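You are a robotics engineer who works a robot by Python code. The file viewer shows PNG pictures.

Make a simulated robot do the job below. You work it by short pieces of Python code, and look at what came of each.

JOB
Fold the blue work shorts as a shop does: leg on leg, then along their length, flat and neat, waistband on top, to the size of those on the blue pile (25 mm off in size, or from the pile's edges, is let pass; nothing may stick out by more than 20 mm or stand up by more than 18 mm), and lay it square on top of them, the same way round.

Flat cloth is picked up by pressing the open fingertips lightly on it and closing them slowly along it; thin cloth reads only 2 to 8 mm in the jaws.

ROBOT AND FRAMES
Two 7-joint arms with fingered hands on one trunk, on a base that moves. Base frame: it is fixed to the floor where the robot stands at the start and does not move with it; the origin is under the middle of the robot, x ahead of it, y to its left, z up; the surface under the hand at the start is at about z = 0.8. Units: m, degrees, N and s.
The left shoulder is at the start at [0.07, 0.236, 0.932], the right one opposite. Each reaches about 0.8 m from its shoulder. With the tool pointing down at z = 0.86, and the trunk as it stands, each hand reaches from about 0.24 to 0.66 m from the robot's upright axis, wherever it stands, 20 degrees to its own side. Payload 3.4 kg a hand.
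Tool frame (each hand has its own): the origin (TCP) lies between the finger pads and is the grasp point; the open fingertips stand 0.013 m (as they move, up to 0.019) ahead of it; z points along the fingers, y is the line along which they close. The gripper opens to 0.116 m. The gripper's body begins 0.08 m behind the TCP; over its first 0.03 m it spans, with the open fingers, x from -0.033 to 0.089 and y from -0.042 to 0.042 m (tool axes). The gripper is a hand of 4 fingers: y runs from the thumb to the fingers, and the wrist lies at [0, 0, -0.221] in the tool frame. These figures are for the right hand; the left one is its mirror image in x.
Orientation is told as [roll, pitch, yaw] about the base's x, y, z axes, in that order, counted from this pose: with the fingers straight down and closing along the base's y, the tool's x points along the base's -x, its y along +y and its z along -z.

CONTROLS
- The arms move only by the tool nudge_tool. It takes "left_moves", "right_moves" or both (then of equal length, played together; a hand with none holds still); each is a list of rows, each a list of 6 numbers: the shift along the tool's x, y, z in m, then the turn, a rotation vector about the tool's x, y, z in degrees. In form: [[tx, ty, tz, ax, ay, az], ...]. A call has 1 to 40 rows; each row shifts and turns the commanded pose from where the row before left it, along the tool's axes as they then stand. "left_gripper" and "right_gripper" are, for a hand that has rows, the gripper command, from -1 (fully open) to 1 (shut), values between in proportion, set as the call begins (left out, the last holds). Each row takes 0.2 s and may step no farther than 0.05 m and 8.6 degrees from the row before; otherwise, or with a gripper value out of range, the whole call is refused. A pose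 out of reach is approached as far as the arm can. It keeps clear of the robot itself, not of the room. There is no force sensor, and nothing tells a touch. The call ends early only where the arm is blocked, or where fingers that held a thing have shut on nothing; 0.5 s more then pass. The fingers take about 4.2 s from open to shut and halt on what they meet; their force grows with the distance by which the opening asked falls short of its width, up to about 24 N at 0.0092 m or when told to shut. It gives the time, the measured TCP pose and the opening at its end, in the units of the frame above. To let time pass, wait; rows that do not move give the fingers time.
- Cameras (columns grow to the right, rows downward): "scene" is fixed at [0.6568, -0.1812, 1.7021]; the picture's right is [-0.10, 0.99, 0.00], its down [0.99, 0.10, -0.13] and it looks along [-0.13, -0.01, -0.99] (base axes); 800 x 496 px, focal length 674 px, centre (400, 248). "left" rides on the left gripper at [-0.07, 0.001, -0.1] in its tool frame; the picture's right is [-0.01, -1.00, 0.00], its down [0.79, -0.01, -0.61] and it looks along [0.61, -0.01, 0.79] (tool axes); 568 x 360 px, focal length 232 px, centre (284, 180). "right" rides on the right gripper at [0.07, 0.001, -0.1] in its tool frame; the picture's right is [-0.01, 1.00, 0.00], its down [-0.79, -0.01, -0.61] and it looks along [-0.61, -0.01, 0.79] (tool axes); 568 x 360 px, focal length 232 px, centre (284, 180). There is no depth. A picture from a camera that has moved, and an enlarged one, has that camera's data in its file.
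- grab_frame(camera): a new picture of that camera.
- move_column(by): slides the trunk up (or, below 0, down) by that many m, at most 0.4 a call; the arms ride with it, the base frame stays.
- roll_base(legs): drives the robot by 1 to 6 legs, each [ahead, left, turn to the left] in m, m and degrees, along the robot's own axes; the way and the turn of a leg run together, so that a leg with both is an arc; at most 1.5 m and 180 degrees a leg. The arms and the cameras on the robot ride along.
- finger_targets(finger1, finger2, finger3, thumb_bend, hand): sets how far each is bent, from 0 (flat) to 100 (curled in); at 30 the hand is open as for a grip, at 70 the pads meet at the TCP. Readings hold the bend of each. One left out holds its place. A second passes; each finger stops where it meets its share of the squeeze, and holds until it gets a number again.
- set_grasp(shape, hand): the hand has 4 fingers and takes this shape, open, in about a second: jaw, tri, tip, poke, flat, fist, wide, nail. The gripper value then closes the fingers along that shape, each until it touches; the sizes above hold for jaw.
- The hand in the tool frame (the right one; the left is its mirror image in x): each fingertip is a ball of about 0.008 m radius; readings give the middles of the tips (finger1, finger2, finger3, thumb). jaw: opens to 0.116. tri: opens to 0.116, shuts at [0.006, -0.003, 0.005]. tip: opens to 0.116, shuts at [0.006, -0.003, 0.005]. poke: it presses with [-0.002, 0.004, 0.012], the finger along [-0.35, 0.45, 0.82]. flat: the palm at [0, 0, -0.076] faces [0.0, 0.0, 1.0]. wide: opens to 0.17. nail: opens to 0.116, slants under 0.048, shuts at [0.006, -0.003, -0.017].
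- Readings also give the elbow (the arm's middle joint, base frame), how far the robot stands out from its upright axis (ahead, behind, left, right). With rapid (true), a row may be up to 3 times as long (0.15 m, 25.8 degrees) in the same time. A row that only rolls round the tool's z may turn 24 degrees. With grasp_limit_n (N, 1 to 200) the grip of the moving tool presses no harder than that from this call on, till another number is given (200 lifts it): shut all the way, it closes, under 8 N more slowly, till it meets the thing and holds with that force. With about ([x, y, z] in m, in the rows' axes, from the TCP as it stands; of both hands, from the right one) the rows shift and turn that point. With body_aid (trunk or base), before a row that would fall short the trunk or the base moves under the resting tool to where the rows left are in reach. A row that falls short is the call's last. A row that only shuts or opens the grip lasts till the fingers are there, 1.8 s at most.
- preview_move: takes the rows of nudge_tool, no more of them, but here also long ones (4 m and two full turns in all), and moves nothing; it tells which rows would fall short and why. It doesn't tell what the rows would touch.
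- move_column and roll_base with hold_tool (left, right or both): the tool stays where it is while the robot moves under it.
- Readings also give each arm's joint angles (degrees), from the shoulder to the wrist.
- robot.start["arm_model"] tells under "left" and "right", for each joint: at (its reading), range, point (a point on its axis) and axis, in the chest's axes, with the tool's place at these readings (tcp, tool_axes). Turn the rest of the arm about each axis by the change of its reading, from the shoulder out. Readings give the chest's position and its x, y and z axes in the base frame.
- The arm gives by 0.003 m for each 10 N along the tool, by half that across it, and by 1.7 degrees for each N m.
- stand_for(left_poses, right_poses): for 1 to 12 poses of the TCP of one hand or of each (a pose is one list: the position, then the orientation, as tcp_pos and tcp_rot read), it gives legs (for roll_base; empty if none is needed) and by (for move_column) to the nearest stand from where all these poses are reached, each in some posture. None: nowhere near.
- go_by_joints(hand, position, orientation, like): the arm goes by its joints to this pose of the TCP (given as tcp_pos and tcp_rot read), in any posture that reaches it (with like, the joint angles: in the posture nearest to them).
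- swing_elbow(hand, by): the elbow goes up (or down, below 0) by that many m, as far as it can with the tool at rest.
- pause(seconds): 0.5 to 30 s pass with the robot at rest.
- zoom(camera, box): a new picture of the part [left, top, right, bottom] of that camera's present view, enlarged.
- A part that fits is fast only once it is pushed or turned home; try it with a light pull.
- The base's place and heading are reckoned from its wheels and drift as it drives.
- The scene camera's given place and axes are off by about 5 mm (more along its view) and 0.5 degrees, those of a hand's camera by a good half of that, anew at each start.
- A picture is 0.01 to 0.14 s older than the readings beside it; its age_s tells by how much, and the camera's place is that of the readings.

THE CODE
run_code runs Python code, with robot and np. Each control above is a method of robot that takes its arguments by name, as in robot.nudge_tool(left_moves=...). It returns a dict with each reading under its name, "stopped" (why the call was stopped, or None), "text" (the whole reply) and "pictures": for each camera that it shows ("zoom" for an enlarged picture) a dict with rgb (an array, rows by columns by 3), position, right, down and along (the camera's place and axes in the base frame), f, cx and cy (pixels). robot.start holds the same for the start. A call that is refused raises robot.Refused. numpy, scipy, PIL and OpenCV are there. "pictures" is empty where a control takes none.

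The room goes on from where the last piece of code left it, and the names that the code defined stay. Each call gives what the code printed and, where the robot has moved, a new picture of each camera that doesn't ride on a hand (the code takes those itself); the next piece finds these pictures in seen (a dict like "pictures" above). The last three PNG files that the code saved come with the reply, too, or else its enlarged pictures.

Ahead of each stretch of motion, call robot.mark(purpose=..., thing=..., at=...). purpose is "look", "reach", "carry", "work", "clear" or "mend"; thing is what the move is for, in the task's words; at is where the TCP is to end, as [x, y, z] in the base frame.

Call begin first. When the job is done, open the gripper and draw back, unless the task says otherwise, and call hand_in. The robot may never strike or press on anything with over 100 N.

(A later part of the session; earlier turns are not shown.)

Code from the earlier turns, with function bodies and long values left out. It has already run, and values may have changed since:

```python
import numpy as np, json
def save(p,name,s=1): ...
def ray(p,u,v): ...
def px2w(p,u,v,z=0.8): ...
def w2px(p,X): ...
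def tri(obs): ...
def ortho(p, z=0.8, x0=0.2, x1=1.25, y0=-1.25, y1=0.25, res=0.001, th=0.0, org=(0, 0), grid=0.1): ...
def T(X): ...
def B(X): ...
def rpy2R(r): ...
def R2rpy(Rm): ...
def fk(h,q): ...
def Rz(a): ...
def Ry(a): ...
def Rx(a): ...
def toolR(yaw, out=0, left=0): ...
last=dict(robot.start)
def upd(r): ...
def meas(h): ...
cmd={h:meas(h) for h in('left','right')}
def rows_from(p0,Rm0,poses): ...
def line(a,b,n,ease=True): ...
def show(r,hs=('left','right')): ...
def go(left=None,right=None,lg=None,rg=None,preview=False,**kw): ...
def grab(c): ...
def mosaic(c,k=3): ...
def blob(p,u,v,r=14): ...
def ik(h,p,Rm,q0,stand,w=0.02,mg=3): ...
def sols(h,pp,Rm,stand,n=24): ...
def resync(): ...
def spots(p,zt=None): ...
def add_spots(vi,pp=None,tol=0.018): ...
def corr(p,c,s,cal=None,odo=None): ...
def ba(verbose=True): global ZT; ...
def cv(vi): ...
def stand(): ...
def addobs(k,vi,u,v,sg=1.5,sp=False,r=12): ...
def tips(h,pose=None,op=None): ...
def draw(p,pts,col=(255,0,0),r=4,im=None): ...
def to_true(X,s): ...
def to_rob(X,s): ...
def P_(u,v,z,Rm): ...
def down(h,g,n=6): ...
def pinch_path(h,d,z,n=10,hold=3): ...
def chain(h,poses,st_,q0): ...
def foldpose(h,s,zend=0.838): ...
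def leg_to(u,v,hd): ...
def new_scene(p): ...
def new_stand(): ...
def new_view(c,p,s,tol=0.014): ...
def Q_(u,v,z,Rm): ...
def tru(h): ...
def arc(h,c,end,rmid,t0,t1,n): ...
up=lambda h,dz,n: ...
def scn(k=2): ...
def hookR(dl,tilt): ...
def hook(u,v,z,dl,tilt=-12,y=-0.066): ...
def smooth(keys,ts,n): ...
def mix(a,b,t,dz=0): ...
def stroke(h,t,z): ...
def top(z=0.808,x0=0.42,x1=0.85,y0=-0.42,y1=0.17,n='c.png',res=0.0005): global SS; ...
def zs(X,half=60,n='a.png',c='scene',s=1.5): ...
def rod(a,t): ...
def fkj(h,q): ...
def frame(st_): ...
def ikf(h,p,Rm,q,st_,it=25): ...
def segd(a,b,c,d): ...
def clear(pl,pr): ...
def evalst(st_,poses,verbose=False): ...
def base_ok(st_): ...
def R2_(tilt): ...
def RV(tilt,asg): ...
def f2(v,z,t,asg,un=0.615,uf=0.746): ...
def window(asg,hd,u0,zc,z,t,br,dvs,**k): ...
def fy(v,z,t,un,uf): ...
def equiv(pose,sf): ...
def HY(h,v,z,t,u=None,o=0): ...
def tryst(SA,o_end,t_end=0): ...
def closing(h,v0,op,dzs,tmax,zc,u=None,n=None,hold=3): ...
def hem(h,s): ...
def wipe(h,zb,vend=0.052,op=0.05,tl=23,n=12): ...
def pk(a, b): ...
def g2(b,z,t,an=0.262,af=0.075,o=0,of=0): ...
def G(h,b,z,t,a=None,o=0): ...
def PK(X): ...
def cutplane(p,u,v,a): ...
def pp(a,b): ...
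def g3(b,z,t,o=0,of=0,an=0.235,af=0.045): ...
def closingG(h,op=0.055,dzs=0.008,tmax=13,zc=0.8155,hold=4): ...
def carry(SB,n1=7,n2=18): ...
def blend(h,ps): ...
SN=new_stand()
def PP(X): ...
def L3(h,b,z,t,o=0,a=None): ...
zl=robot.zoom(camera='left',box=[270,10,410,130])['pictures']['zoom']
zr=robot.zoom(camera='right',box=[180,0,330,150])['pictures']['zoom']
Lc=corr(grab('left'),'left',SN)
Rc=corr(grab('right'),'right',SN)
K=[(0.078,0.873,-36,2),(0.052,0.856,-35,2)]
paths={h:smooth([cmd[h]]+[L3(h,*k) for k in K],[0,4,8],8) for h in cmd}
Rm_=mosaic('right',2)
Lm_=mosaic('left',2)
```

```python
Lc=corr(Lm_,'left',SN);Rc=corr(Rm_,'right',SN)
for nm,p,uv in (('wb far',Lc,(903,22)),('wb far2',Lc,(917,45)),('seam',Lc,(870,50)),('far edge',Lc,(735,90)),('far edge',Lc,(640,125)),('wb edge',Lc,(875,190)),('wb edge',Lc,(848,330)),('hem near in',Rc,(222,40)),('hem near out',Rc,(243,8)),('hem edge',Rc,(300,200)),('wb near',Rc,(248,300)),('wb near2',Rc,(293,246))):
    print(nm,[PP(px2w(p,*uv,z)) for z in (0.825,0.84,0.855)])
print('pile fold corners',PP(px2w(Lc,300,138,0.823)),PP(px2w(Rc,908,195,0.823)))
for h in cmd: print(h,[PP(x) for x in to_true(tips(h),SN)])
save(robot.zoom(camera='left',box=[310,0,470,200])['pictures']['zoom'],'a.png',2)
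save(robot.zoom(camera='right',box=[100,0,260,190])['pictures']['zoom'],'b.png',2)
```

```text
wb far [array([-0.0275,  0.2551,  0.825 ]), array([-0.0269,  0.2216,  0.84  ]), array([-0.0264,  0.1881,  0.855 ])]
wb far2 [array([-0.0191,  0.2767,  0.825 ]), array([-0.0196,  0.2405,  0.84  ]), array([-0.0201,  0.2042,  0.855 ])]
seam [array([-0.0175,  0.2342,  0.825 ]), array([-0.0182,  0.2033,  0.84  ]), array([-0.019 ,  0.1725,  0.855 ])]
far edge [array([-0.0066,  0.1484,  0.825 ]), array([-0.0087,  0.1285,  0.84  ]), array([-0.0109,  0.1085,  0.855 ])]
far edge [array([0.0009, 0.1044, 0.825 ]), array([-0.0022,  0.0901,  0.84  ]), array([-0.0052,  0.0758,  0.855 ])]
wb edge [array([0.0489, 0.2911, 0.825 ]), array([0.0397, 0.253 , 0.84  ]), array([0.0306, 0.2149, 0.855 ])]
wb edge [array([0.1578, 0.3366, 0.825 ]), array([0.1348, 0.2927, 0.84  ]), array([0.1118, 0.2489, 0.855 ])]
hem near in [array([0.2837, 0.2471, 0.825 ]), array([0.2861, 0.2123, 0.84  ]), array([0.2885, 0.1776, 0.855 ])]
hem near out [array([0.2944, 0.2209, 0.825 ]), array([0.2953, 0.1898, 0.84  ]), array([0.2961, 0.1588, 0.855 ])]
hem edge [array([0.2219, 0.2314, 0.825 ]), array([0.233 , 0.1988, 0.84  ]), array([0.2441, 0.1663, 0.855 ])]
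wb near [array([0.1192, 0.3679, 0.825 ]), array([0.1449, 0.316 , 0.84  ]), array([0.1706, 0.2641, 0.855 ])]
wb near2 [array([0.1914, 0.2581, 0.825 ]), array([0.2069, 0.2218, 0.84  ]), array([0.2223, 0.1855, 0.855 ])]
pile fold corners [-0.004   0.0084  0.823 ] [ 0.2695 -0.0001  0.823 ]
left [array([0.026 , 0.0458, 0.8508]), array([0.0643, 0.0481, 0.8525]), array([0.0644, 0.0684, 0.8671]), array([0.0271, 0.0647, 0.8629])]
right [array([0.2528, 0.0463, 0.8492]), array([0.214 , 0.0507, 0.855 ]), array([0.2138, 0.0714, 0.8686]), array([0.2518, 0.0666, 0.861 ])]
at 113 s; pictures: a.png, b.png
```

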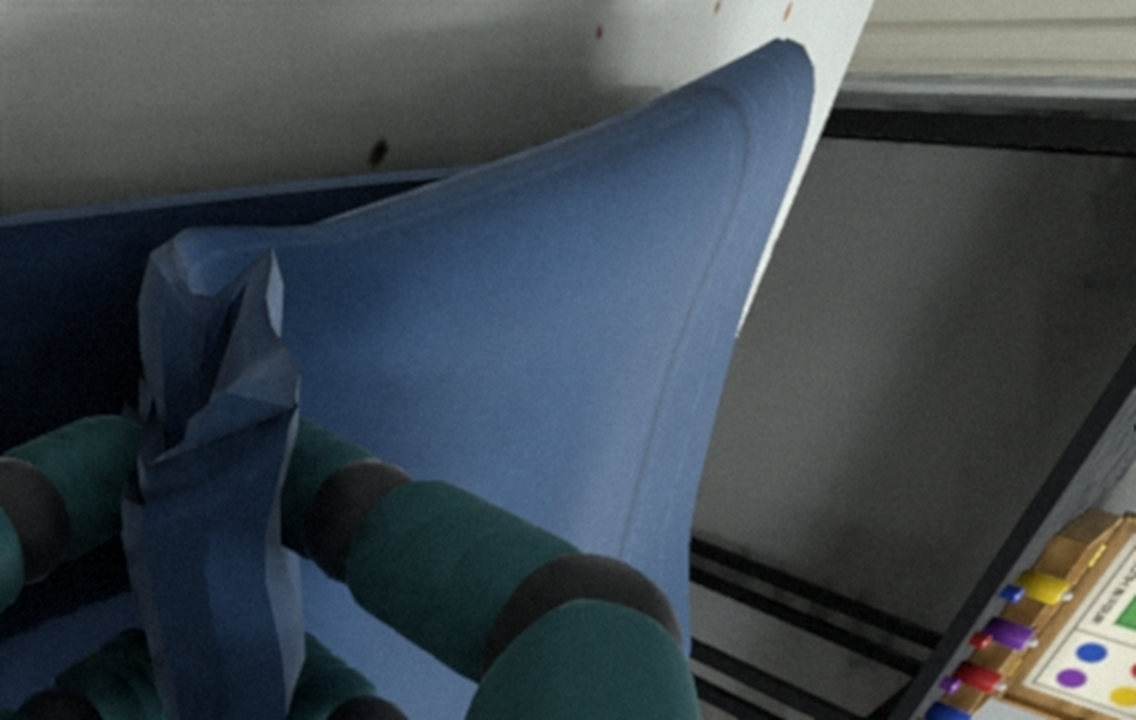

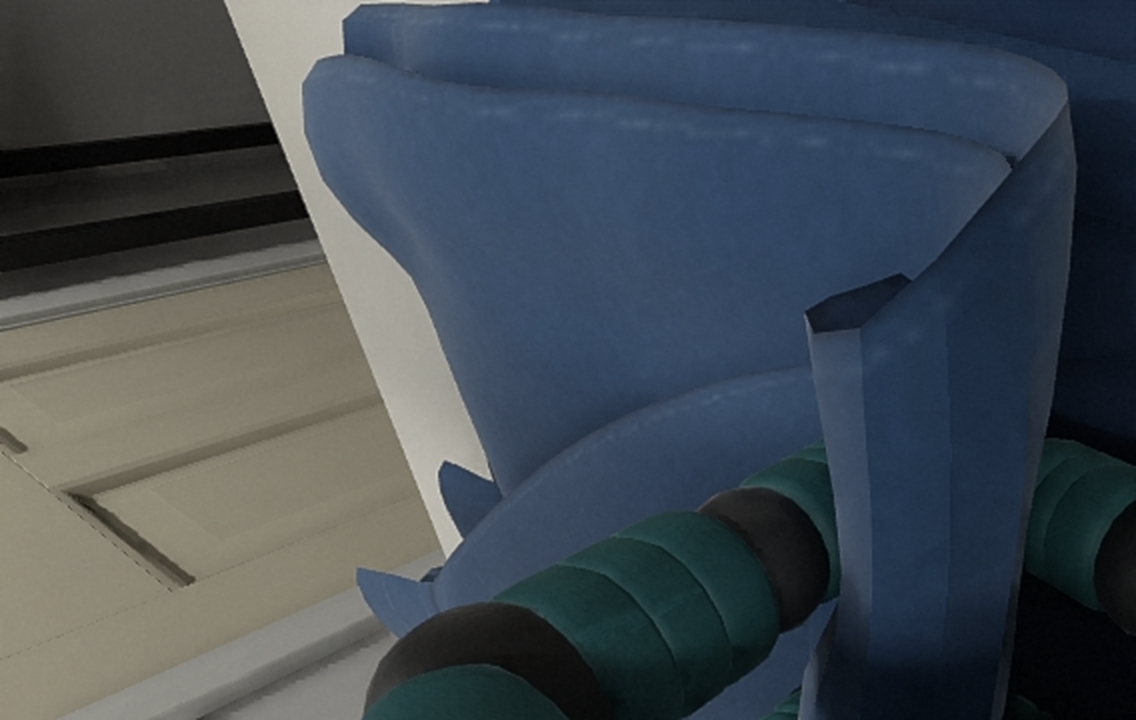

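```python
robot.mark(purpose='clear',thing='let go of the folded shorts on the pile',at=list(map(float,cmd['right'][0])))
still=lambda h,n:[cmd[h]]*n
r=go(left=still('left',6),right=still('right',6),lg=0.45,rg=0.45)
if min(last['left_opening'],last['right_opening'])<0.027:
    r=upd(robot.pause(seconds=1.0));show(r)
print(last['left_fingertips'],last['right_fingertips'])
save(mosaic('right',2),'a.png');save(mosaic('left',2),'b.png')
```

```text
t 115.6 stopped None
left T [ 0.9908 -0.485   0.8565] err mm [-1.   2.   0.5] rot err [-0.2  0.1 -0.2] open 0.0236 bend [63.0, 63.0, 64.0, 62.0] q [84.8, 51.8, -93.1, 90.8, -77.6, 50.6, -30.8] elbow [ 0.7957 -0.1118  1.079 ]
right T [ 0.8024 -0.5017  0.8574] err mm [-0.6  2.1  1.4] rot err [-0.   0.2 -0.1] open 0.0324 bend [59.0, 59.0, 59.0, 58.0] q [102.5, -23.1, -112.0, 71.5, 93.3, -99.6, -26.4] elbow [ 0.6469 -0.6312  1.139 ]
base T [ 0.3982 -0.4275] -20.799999999999997 chest [0.2859, -0.5068, 1.0974] [0.0031, 0.0001, 1.0]
t 116.9 stopped None
left T [ 0.9908 -0.4851  0.8564] err mm [-0.9  1.9  0.4] rot err [-0.2  0.1 -0.2] open 0.0208 bend [63.0, 62.0, 63.0, 63.0] q [84.8, 51.8, -93.1, 90.8, -77.6, 50.6, -30.8] elbow [ 0.7957 -0.1118  1.079 ]
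right T [ 0.8025 -0.5022  0.8572] err mm [-0.4  1.6  1.2] rot err [-0.1  0.2 -0.1] open 0.0328 bend [59.0, 59.0, 59.0, 59.0] q [102.5, -23.0, -112.0, 71.6, 93.3, -99.6, -26.4] elbow [ 0.6469 -0.6312  1.139 ]
base T [ 0.3982 -0.4275] -20.799999999999997 chest [0.2859, -0.507, 1.0974] [0.0031, -0.0001, 1.0]
[[-0.0193, 0.0191, 0.0053], [0.0191, 0.0191, 0.0053], [0.0182, -0.0183, 0.0045], [-0.0197, -0.0191, 0.0056]] [[0.0187, 0.0238, 0.0043], [-0.0195, 0.0245, 0.004], [-0.0192, -0.0254, 0.0044], [0.0177, -0.0241, 0.0051]]
at 117 s; pictures: scene, a.png, b.png
```

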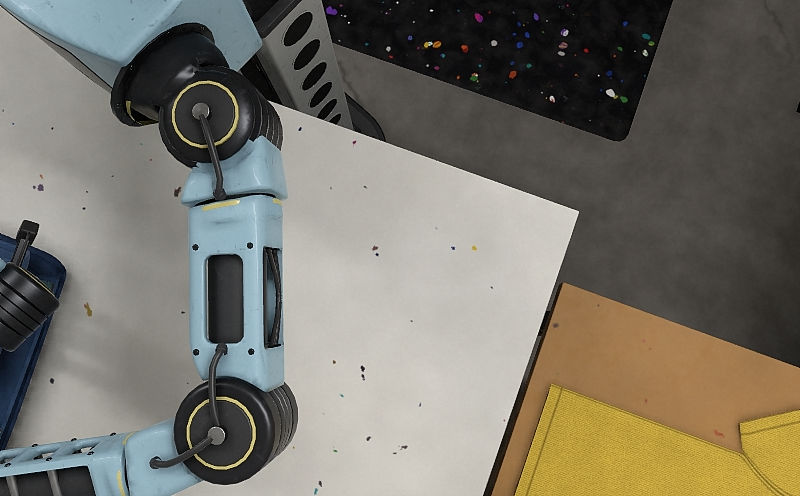

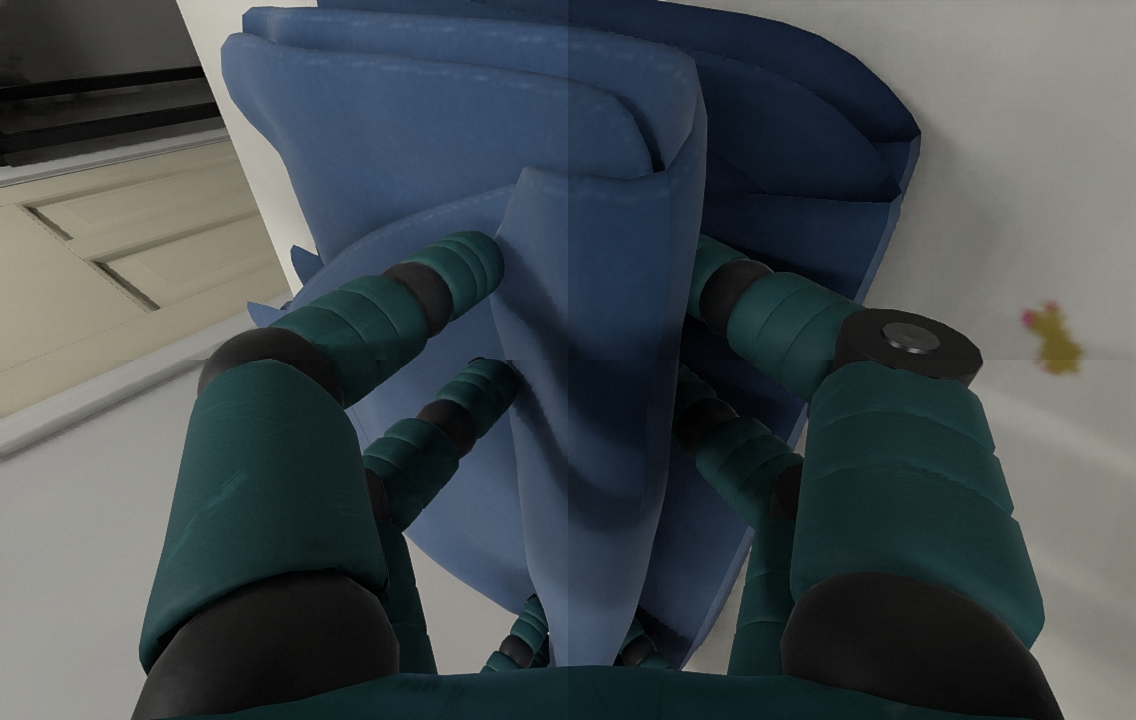

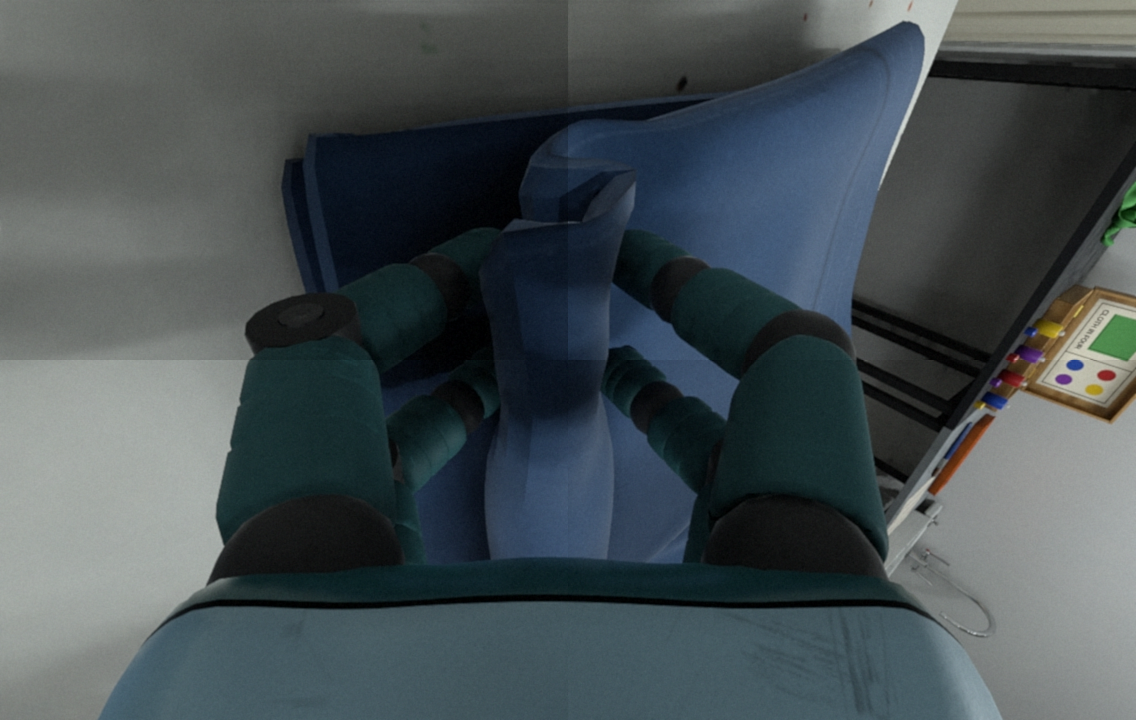

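```python
ML=mosaic('left',3);MR=mosaic('right',3)
save(ML,'l.png');save(MR,'r.png')
for h in('left','right'):
    print(h,PP(to_true(meas(h)[0],SN)),[PP(to_true(t,SN)) for t in tips(h)],last[h+'_opening'],last[h+'_bend'],last[h+'_joint angles'])
    print(np.array(last[h+'_fingertips']))
for c,M in(('left',ML),('right',MR)):
    print(c,PP(corr(M,c,SN)['position']))
S=grab('scene');save(S,'s.png',1.5)
```

```text
left [0.0458 0.05   0.8564] [array([0.0263, 0.0371, 0.8416]), array([0.0647, 0.0377, 0.8406]), array([0.0639, 0.0678, 0.8628]), array([0.0259, 0.0685, 0.8633])] 0.0208 [63.0, 62.0, 63.0, 63.0] [84.8, 51.8, -93.1, 90.8, -77.6, 50.6, -30.8]
[[-0.0193  0.0191  0.0053]
 [ 0.0191  0.0191  0.0053]
 [ 0.0182 -0.0183  0.0045]
 [-0.0197 -0.0191  0.0056]]
right [0.2348 0.0504 0.8572] [array([0.2534, 0.0337, 0.8395]), array([0.2152, 0.0323, 0.8403]), array([0.2155, 0.0734, 0.8687]), array([0.2523, 0.0734, 0.8664])] 0.0328 [59.0, 59.0, 59.0, 59.0] [102.5, -23.0, -112.0, 71.6, 93.3, -99.6, -26.4]
[[ 0.0187  0.0238  0.0043]
 [-0.0195  0.0245  0.004 ]
 [-0.0192 -0.0254  0.0044]
 [ 0.0177 -0.0241  0.0051]]
left [-0.023  -0.0094  0.9421]
right [0.3015 0.0008 0.9311]
at 117 s; pictures: l.png, r.png, s.png
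```

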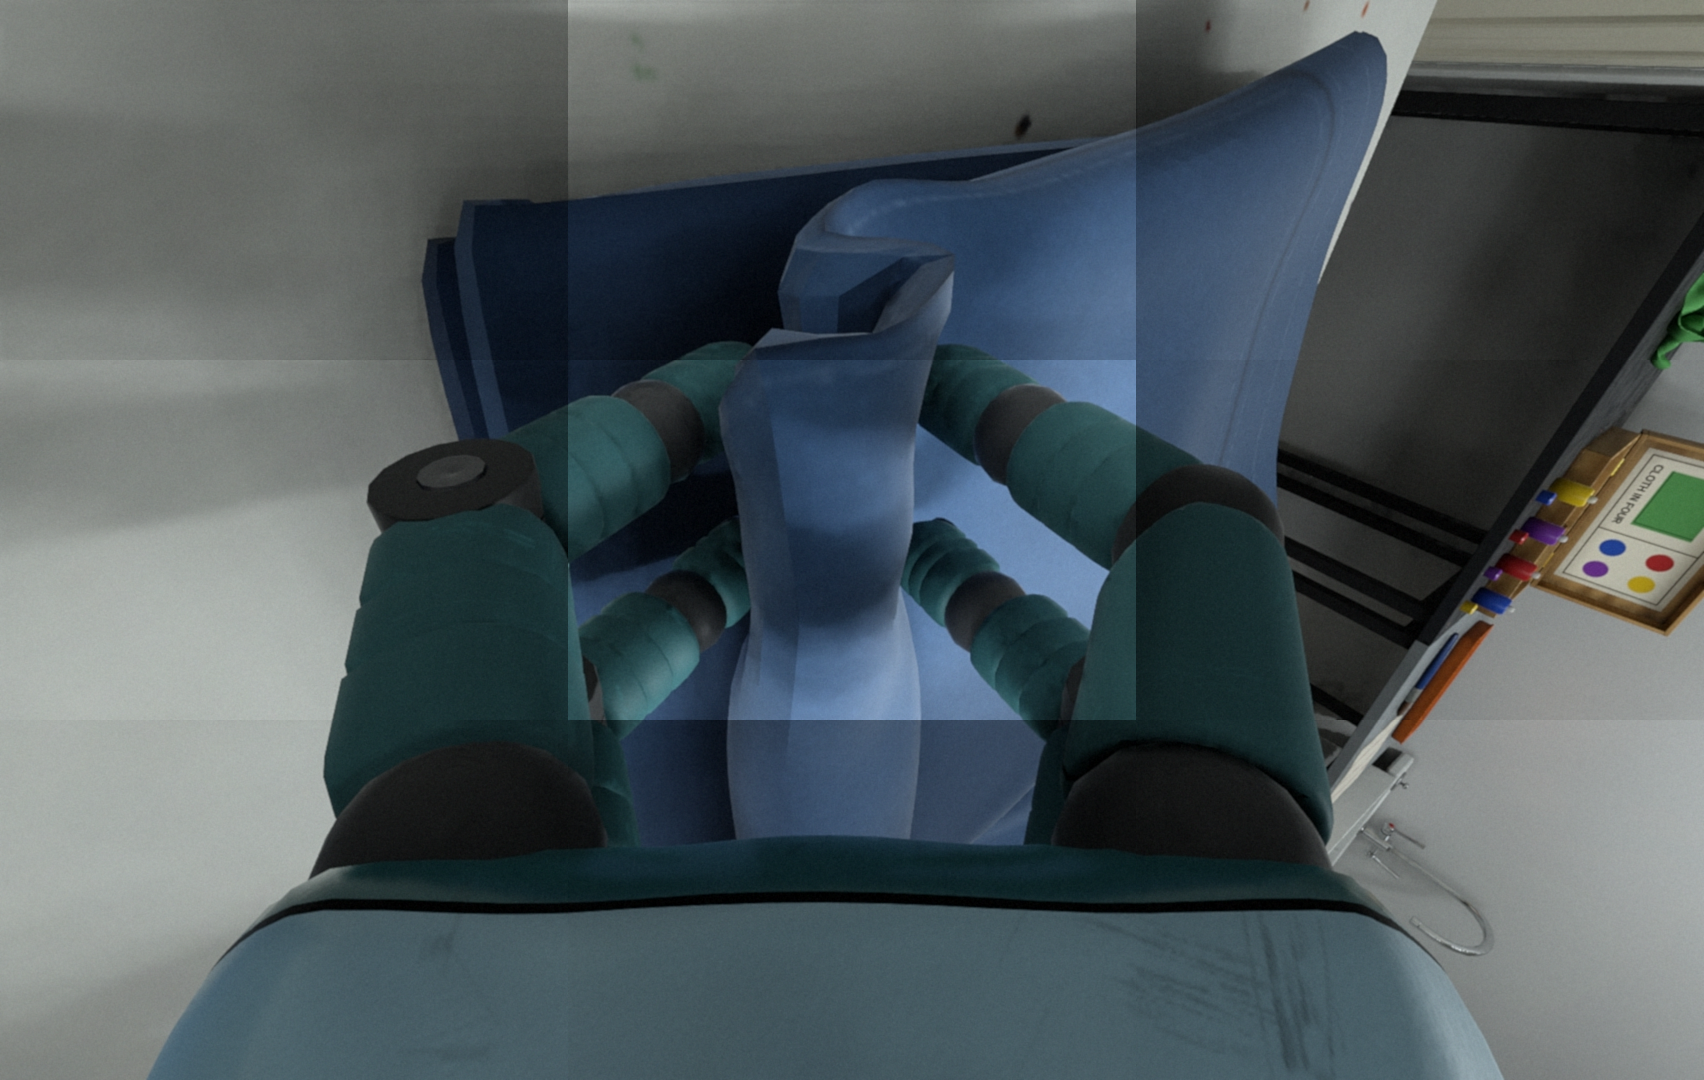

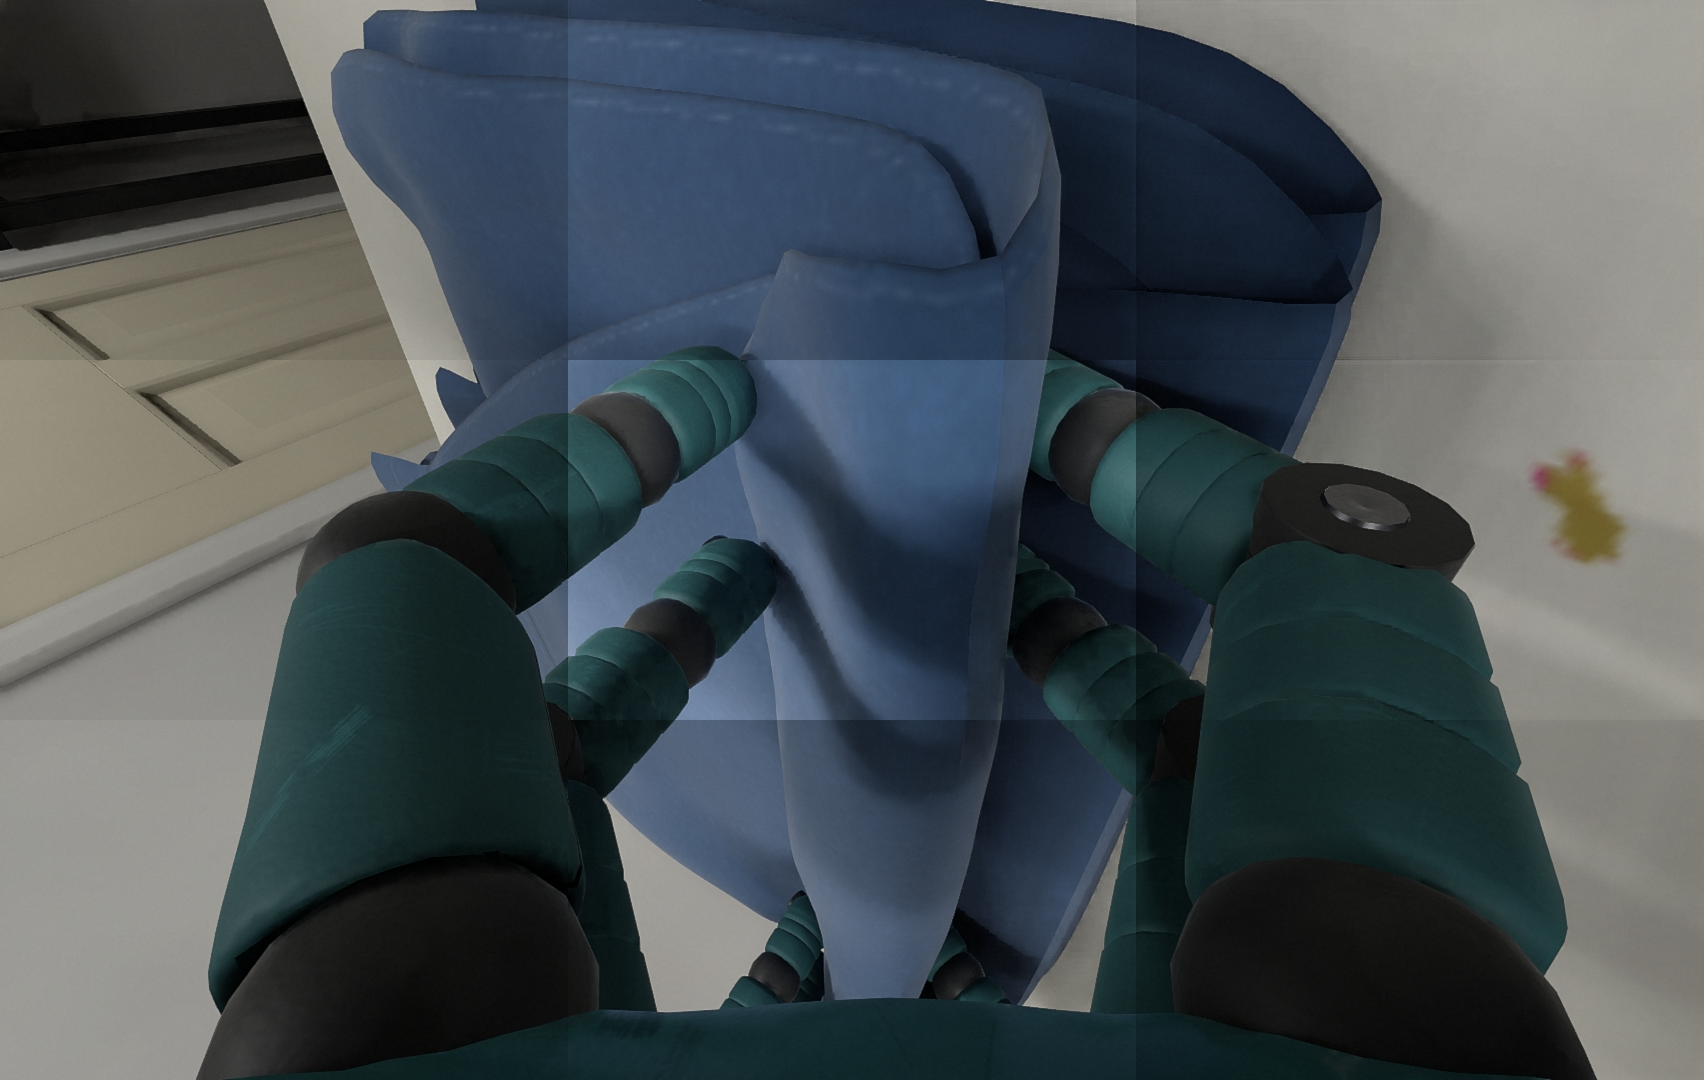

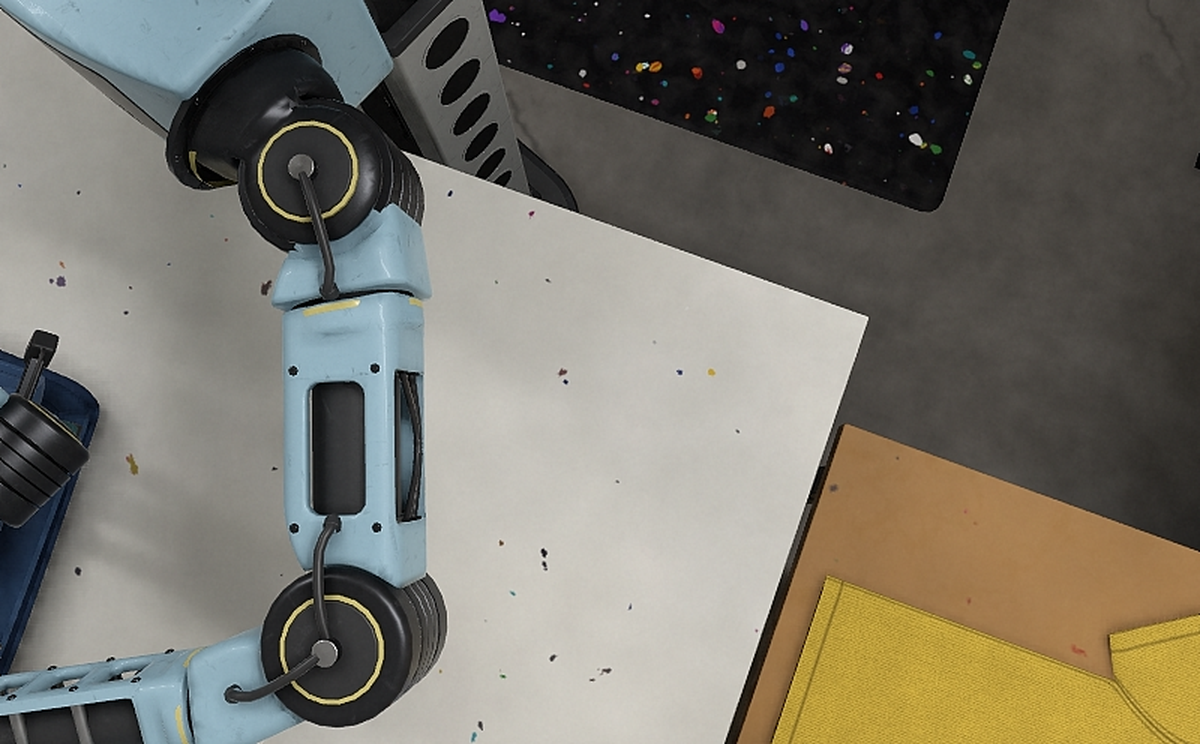

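```python
def TH(h,b,z,t,hw,o=2,a=None):
    # pose that puts the thumb-side tips at (b,z) for half width hw
    tr=np.radians(t)
    zb,zz=np.sin(-tr),-np.cos(tr); yb,yz=-np.cos(tr),np.sin(tr)
    bb=b-(-hw*yb+0.005*zb); z0=z-(-hw*yz+0.005*zz)
    return L3(h,bb,z0,t,o,a)
def tipsP(h,pose,hw):
    p,Rm=pose
    return [PP(to_true(p+Rm@np.array([0,s*hw,0.005]),SN)) for s in(-1,1)]
P={}
for h in('left','right'):
    k=[cmd[h],TH(h,0.072,0.866,-25,0.034),TH(h,0.066,0.863,-11,0.053)]
    P[h]=smooth(k,[0,1.0,2.2],11)
    for i,q in enumerate(P[h]):
        hw=min(0.066,0.023+max(0,(i+1)*0.2-0.1)*0.014)
        if h=='right':print(i,PP(to_true(q[0],SN)),tipsP(h,q,hw),PP(to_true(q[0]-q[1][:,2]*0.221,SN)))
P2={}
for h in('left','right'):
    k=[P[h][-1],TH(h,0.05,0.858,-4,0.066),TH(h,0.028,0.852,0,0.066),TH(h,0.012,0.847,3,0.066)]
    P2[h]=smooth(k,[0,0.6,1.1,1.6],8)
go(left=P['left']+P2['left'],right=P['right']+P2['right'],preview=True)
```

```text
0 [0.2345 0.05   0.856 ] [array([0.2343, 0.0732, 0.8651]), array([0.2343, 0.0323, 0.8385])] [ 0.2422 -0.0703  1.0412]
1 [0.2345 0.0477 0.856 ] [array([0.2343, 0.0736, 0.8658]), array([0.2343, 0.027 , 0.8377])] [ 0.2422 -0.066   1.0453]
2 [0.2345 0.0451 0.8561] [array([0.2343, 0.0737, 0.8662]), array([0.2343, 0.0213, 0.8371])] [ 0.2422 -0.062   1.0492]
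3 [0.2345 0.0422 0.8561] [array([0.2343, 0.0737, 0.8665]), array([0.2343, 0.0152, 0.8368])] [ 0.2422 -0.0581  1.0529]
4 [0.2345 0.0391 0.8562] [array([0.2343, 0.0734, 0.8667]), array([0.2343, 0.0089, 0.8366])] [ 0.2422 -0.0543  1.0563]
5 [0.2345 0.0356 0.8563] [array([0.2343, 0.073 , 0.8665]), array([0.2343, 0.0021, 0.8369])] [ 0.2422 -0.0495  1.0601]
6 [0.2345 0.0318 0.8565] [array([0.2343, 0.0722, 0.8661]), array([ 0.2343, -0.0051,  0.8375])] [ 0.2422 -0.0449  1.0636]
7 [0.2345 0.0276 0.8567] [array([0.2343, 0.071 , 0.8656]), array([ 0.2343, -0.0127,  0.8384])] [ 0.2422 -0.0406  1.0668]
8 [0.2345 0.0231 0.857 ] [array([0.2343, 0.0695, 0.8649]), array([ 0.2343, -0.0207,  0.8396])] [ 0.2422 -0.0366  1.0697]
9 [0.2345 0.0182 0.8574] [array([0.2343, 0.0676, 0.864 ]), array([ 0.2343, -0.0289,  0.8411])] [ 0.2422 -0.0328  1.0723]
10 [0.2345 0.013  0.8578] [array([0.2343, 0.0654, 0.8629]), array([ 0.2343, -0.0375,  0.8429])] [ 0.2422 -0.0291  1.0746]
every row is in reach
left fingertips at the last pose, as now bent (base frame): [[0.883, -0.591, 0.853], [0.845, -0.585, 0.851], [0.84, -0.621, 0.849], [0.877, -0.628, 0.851]]
right fingertips at the last pose, as now bent (base frame): [[0.66, -0.551, 0.852], [0.697, -0.557, 0.854], [0.69, -0.604, 0.85], [0.653, -0.599, 0.849]]
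at 117 s; pictures: scene
```

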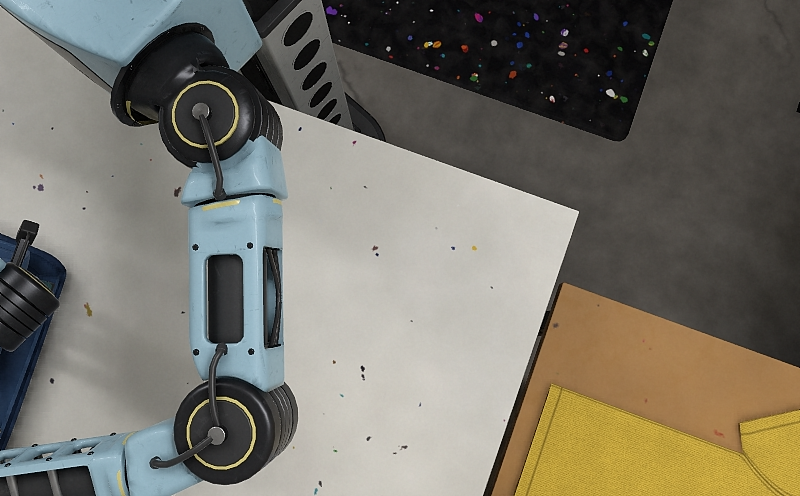

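```python
for h in('left','right'):
    k=[cmd[h],TH(h,0.072,0.868,-25,0.034),TH(h,0.066,0.864,-11,0.053)]
    P[h]=smooth(k,[0,1.0,2.2],11)
robot.mark(purpose='work',thing='fold of the blue work shorts',at=[float(x) for x in P['right'][-1][0]])
r=go(left=P['left'],right=P['right'],lg=-1,rg=-1)
ML=mosaic('left',2);MR=mosaic('right',2)
save(ML,'l.png',1.3);save(MR,'r.png',1.3)
for h in('left','right'):
    print(h,PP(to_true(meas(h)[0],SN)),[PP(to_true(t,SN)) for t in tips(h)],last[h+'_opening'])
```

```text
t 119.7 stopped None
left T [ 0.9881 -0.446   0.8592] err mm [-0.3  2.2  0.4] rot err [-0.2 -0.1 -0. ] open 0.116 bend [30.0, 30.0, 30.0, 30.0] q [94.0, 43.8, -99.0, 86.1, -84.5, 72.8, -22.4] elbow [ 0.81   -0.1485  1.108 ]
right T [ 0.8002 -0.4637  0.8593] err mm [0.7 1.2 0.5] rot err [-0.4 -0.1  0.1] open 0.1156 bend [30.0, 30.0, 30.0, 30.0] q [99.4, -11.0, -102.0, 80.6, 94.6, -87.3, -25.9] elbow [ 0.6498 -0.6882  1.135 ]
base T [ 0.3983 -0.4276] -20.799999999999997 chest [0.2861, -0.5077, 1.0974] [0.0033, -0.0007, 1.0]
left [0.0451 0.0108 0.8592] [array([ 0.0261, -0.054 ,  0.8433]), array([ 0.0633, -0.0537,  0.8404]), array([0.0636, 0.0763, 0.8665]), array([0.026 , 0.0758, 0.8673])] 0.116
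right [0.2337 0.0119 0.8593] [array([ 0.2522, -0.0526,  0.8404]), array([ 0.2144, -0.052 ,  0.8423]), array([0.2139, 0.0778, 0.8678]), array([0.2514, 0.0777, 0.8683])] 0.1156
at 120 s; pictures: scene, l.png, r.png
```

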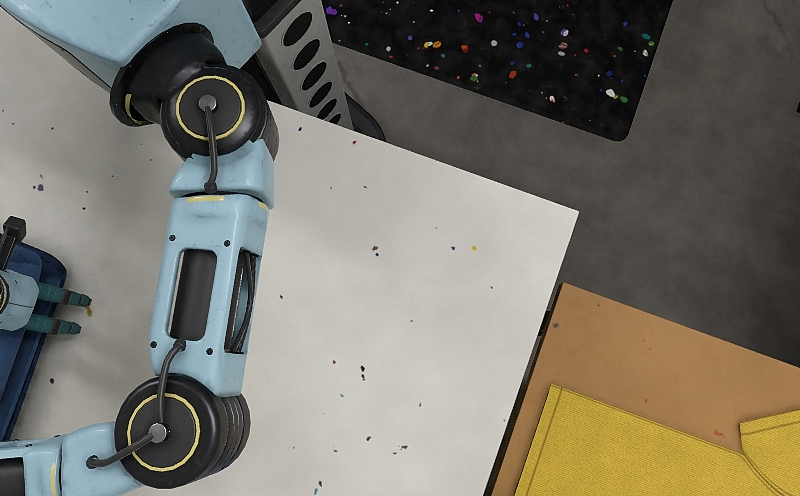

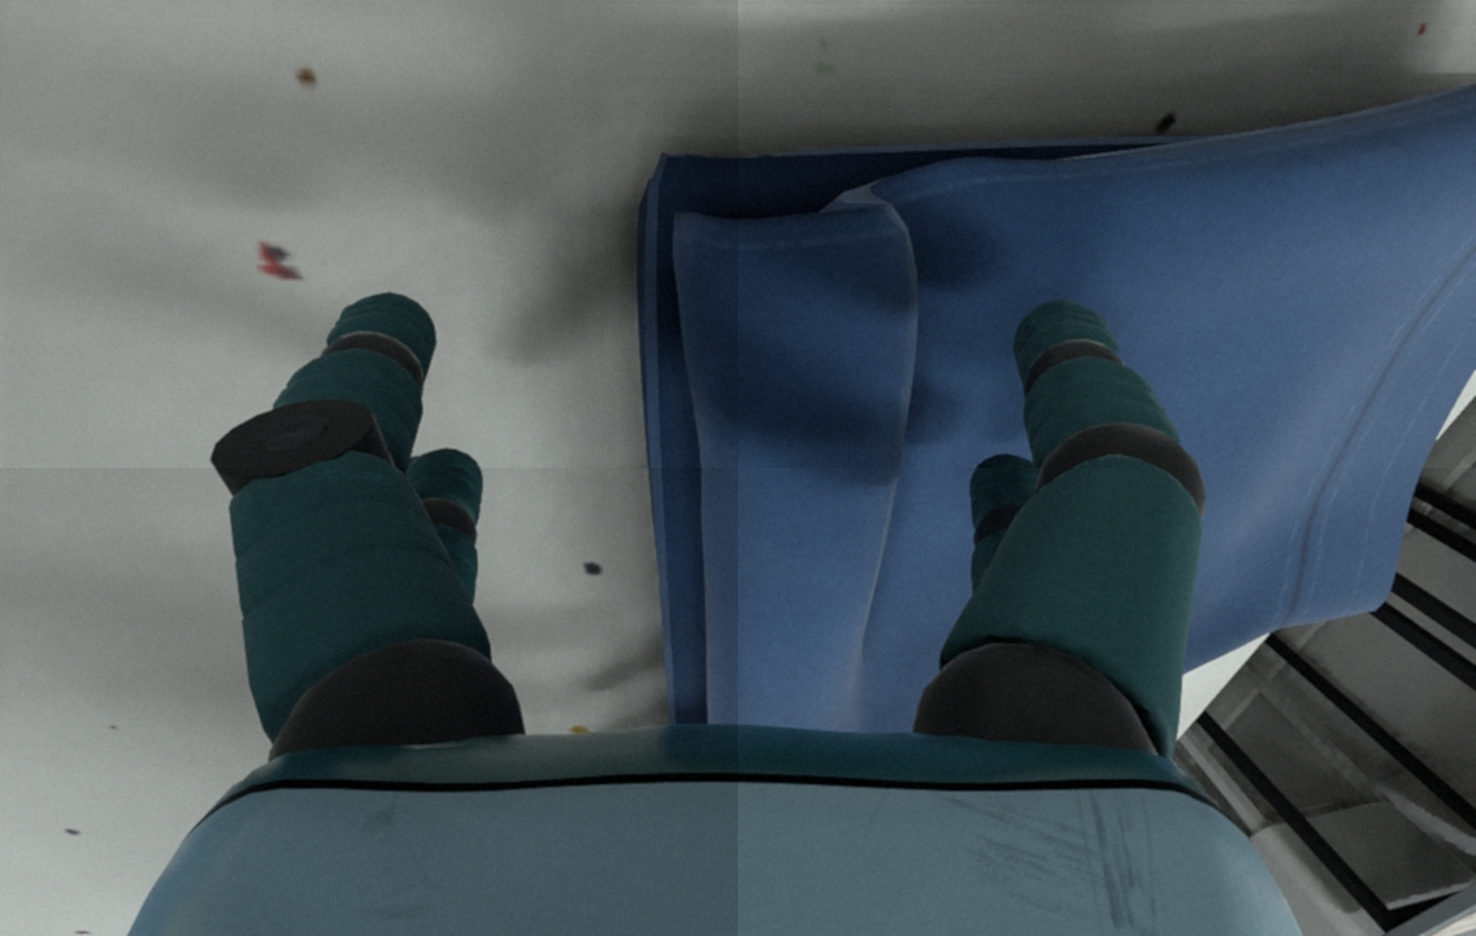

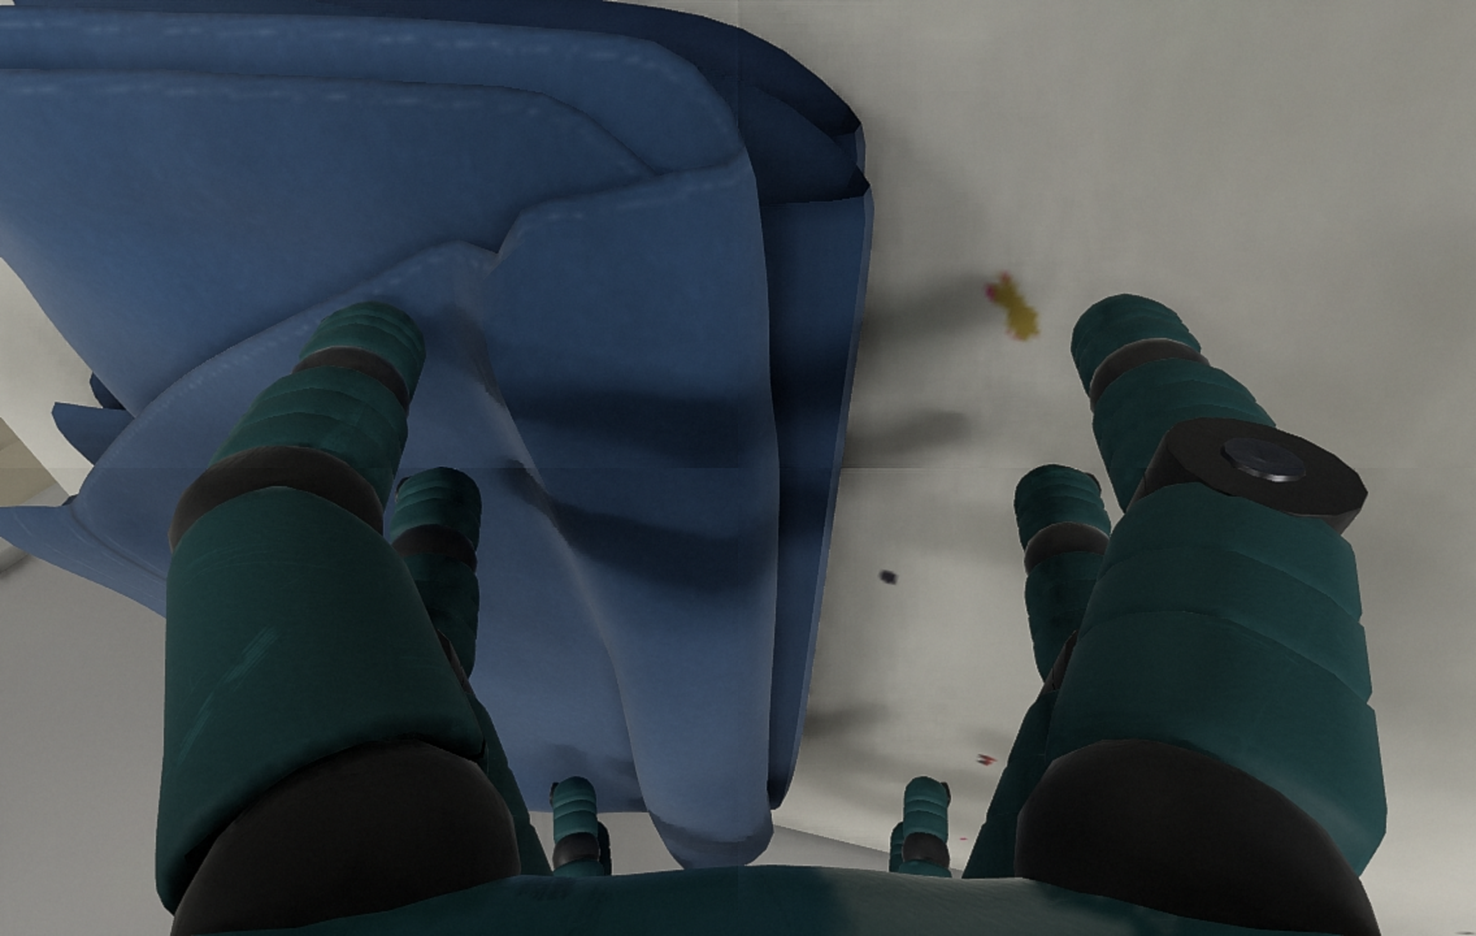

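```python
CL=corr(ML,'left',SN);CR=corr(MR,'right',SN)
def at_a(p,u,v,a):
    o=PP(p['position']);d=PP(p['position']+ray(p,u,v))-o
    return (o+d*(a-o[0])/d[0]).round(4)
def at_z(p,u,v,z):
    return PP(px2w(p,u,v,z))
def at_b(p,u,v,b):
    o=PP(p['position']);d=PP(p['position']+ray(p,u,v))-o
    return (o+d*(b-o[1])/d[1]).round(4)
def Wp(a,b,z): return B([*pp(a,b),z])
print(PP(CL['position']),PP(CR['position']))
s=1/1.3
for n,(u,v) in dict(top=(700,868),l=(660,845),r=(772,835),foot=(648,812),pile=(778,806)).items():
    print(n,[at_a(CR,u*s,v*s,a) for a in(0.0,0.02,0.04)])
for n,(u,v) in dict(c1=(675,213),c2=(890,203),c3=(870,187),c4=(820,210),pile=(665,155)).items():
    print(n,[at_z(CL,u*s,v*s,z) for z in(0.83,0.845,0.86,0.87)])
for n,(u,v) in dict(c1=(745,150),c2=(520,213),c3=(497,253),c4=(460,240),c5=(665,42),pile=(868,190)).items():
    print(n,[at_z(CR,u*s,v*s,z) for z in(0.83,0.845,0.86)])
z=robot.zoom(camera='right',box=[190,270,380,360])['pictures']['zoom'];save(z,'zr.png',2)
z=robot.zoom(camera='left',box=[230,30,400,140])['pictures']['zoom'];save(z,'zl.png',2)
```

```text
[-0.0233 -0.0088  0.9623] [ 0.3007 -0.0038  0.9467]
top [array([0.    , 0.0322, 0.8572]), array([0.02  , 0.0298, 0.8631]), array([0.04  , 0.0274, 0.8691])]
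l [array([0.    , 0.0519, 0.8519]), array([0.02  , 0.0482, 0.8582]), array([0.04  , 0.0445, 0.8645])]
r [array([0.    , 0.0034, 0.8382]), array([0.02  , 0.003 , 0.8455]), array([0.04  , 0.0025, 0.8527])]
foot [array([0.    , 0.0614, 0.8397]), array([0.02  , 0.0571, 0.8469]), array([0.04  , 0.0527, 0.854 ])]
pile [array([0.    , 0.0025, 0.8255]), array([0.02  , 0.0021, 0.8336]), array([0.04  , 0.0017, 0.8417])]
c1 [array([0.0059, 0.0047, 0.83  ]), array([0.0026, 0.0032, 0.845 ]), array([-0.0007,  0.0017,  0.86  ]), array([-0.0029,  0.0007,  0.87  ])]
c2 [array([0.0052, 0.0519, 0.83  ]), array([0.002 , 0.0451, 0.845 ]), array([-0.0012,  0.0382,  0.86  ]), array([-0.0034,  0.0336,  0.87  ])]
c3 [array([0.0019, 0.0468, 0.83  ]), array([-0.001 ,  0.0405,  0.845 ]), array([-0.0038,  0.0342,  0.86  ]), array([-0.0057,  0.03  ,  0.87  ])]
c4 [array([0.0062, 0.036 , 0.83  ]), array([0.0029, 0.031 , 0.845 ]), array([-0.0005,  0.0259,  0.86  ]), array([-0.0027,  0.0225,  0.87  ])]
pile [array([-0.0049,  0.0033,  0.83  ]), array([-0.007 ,  0.0019,  0.845 ]), array([-0.009 ,  0.0005,  0.86  ]), array([-0.0104, -0.0004,  0.87  ])]
c1 [array([0.277 , 0.0182, 0.83  ]), array([0.2801, 0.0154, 0.845 ]), array([0.2831, 0.0125, 0.86  ])]
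c2 [array([0.2639, 0.0646, 0.83  ]), array([0.2686, 0.0558, 0.845 ]), array([0.2733, 0.047 , 0.86  ])]
c3 [array([0.2553, 0.072 , 0.83  ]), array([0.2611, 0.0623, 0.845 ]), array([0.267 , 0.0525, 0.86  ])]
c4 [array([0.2576, 0.08  , 0.83  ]), array([0.2631, 0.0692, 0.845 ]), array([0.2686, 0.0584, 0.86  ])]
c5 [array([0.2926, 0.0316, 0.83  ]), array([0.2936, 0.0271, 0.845 ]), array([0.2947, 0.0225, 0.86  ])]
pile [array([ 0.2714, -0.0041,  0.83  ]), array([ 0.2751, -0.004 ,  0.845 ]), array([ 0.2789, -0.004 ,  0.86  ])]
at 120 s; pictures: zr.png, zl.png
```

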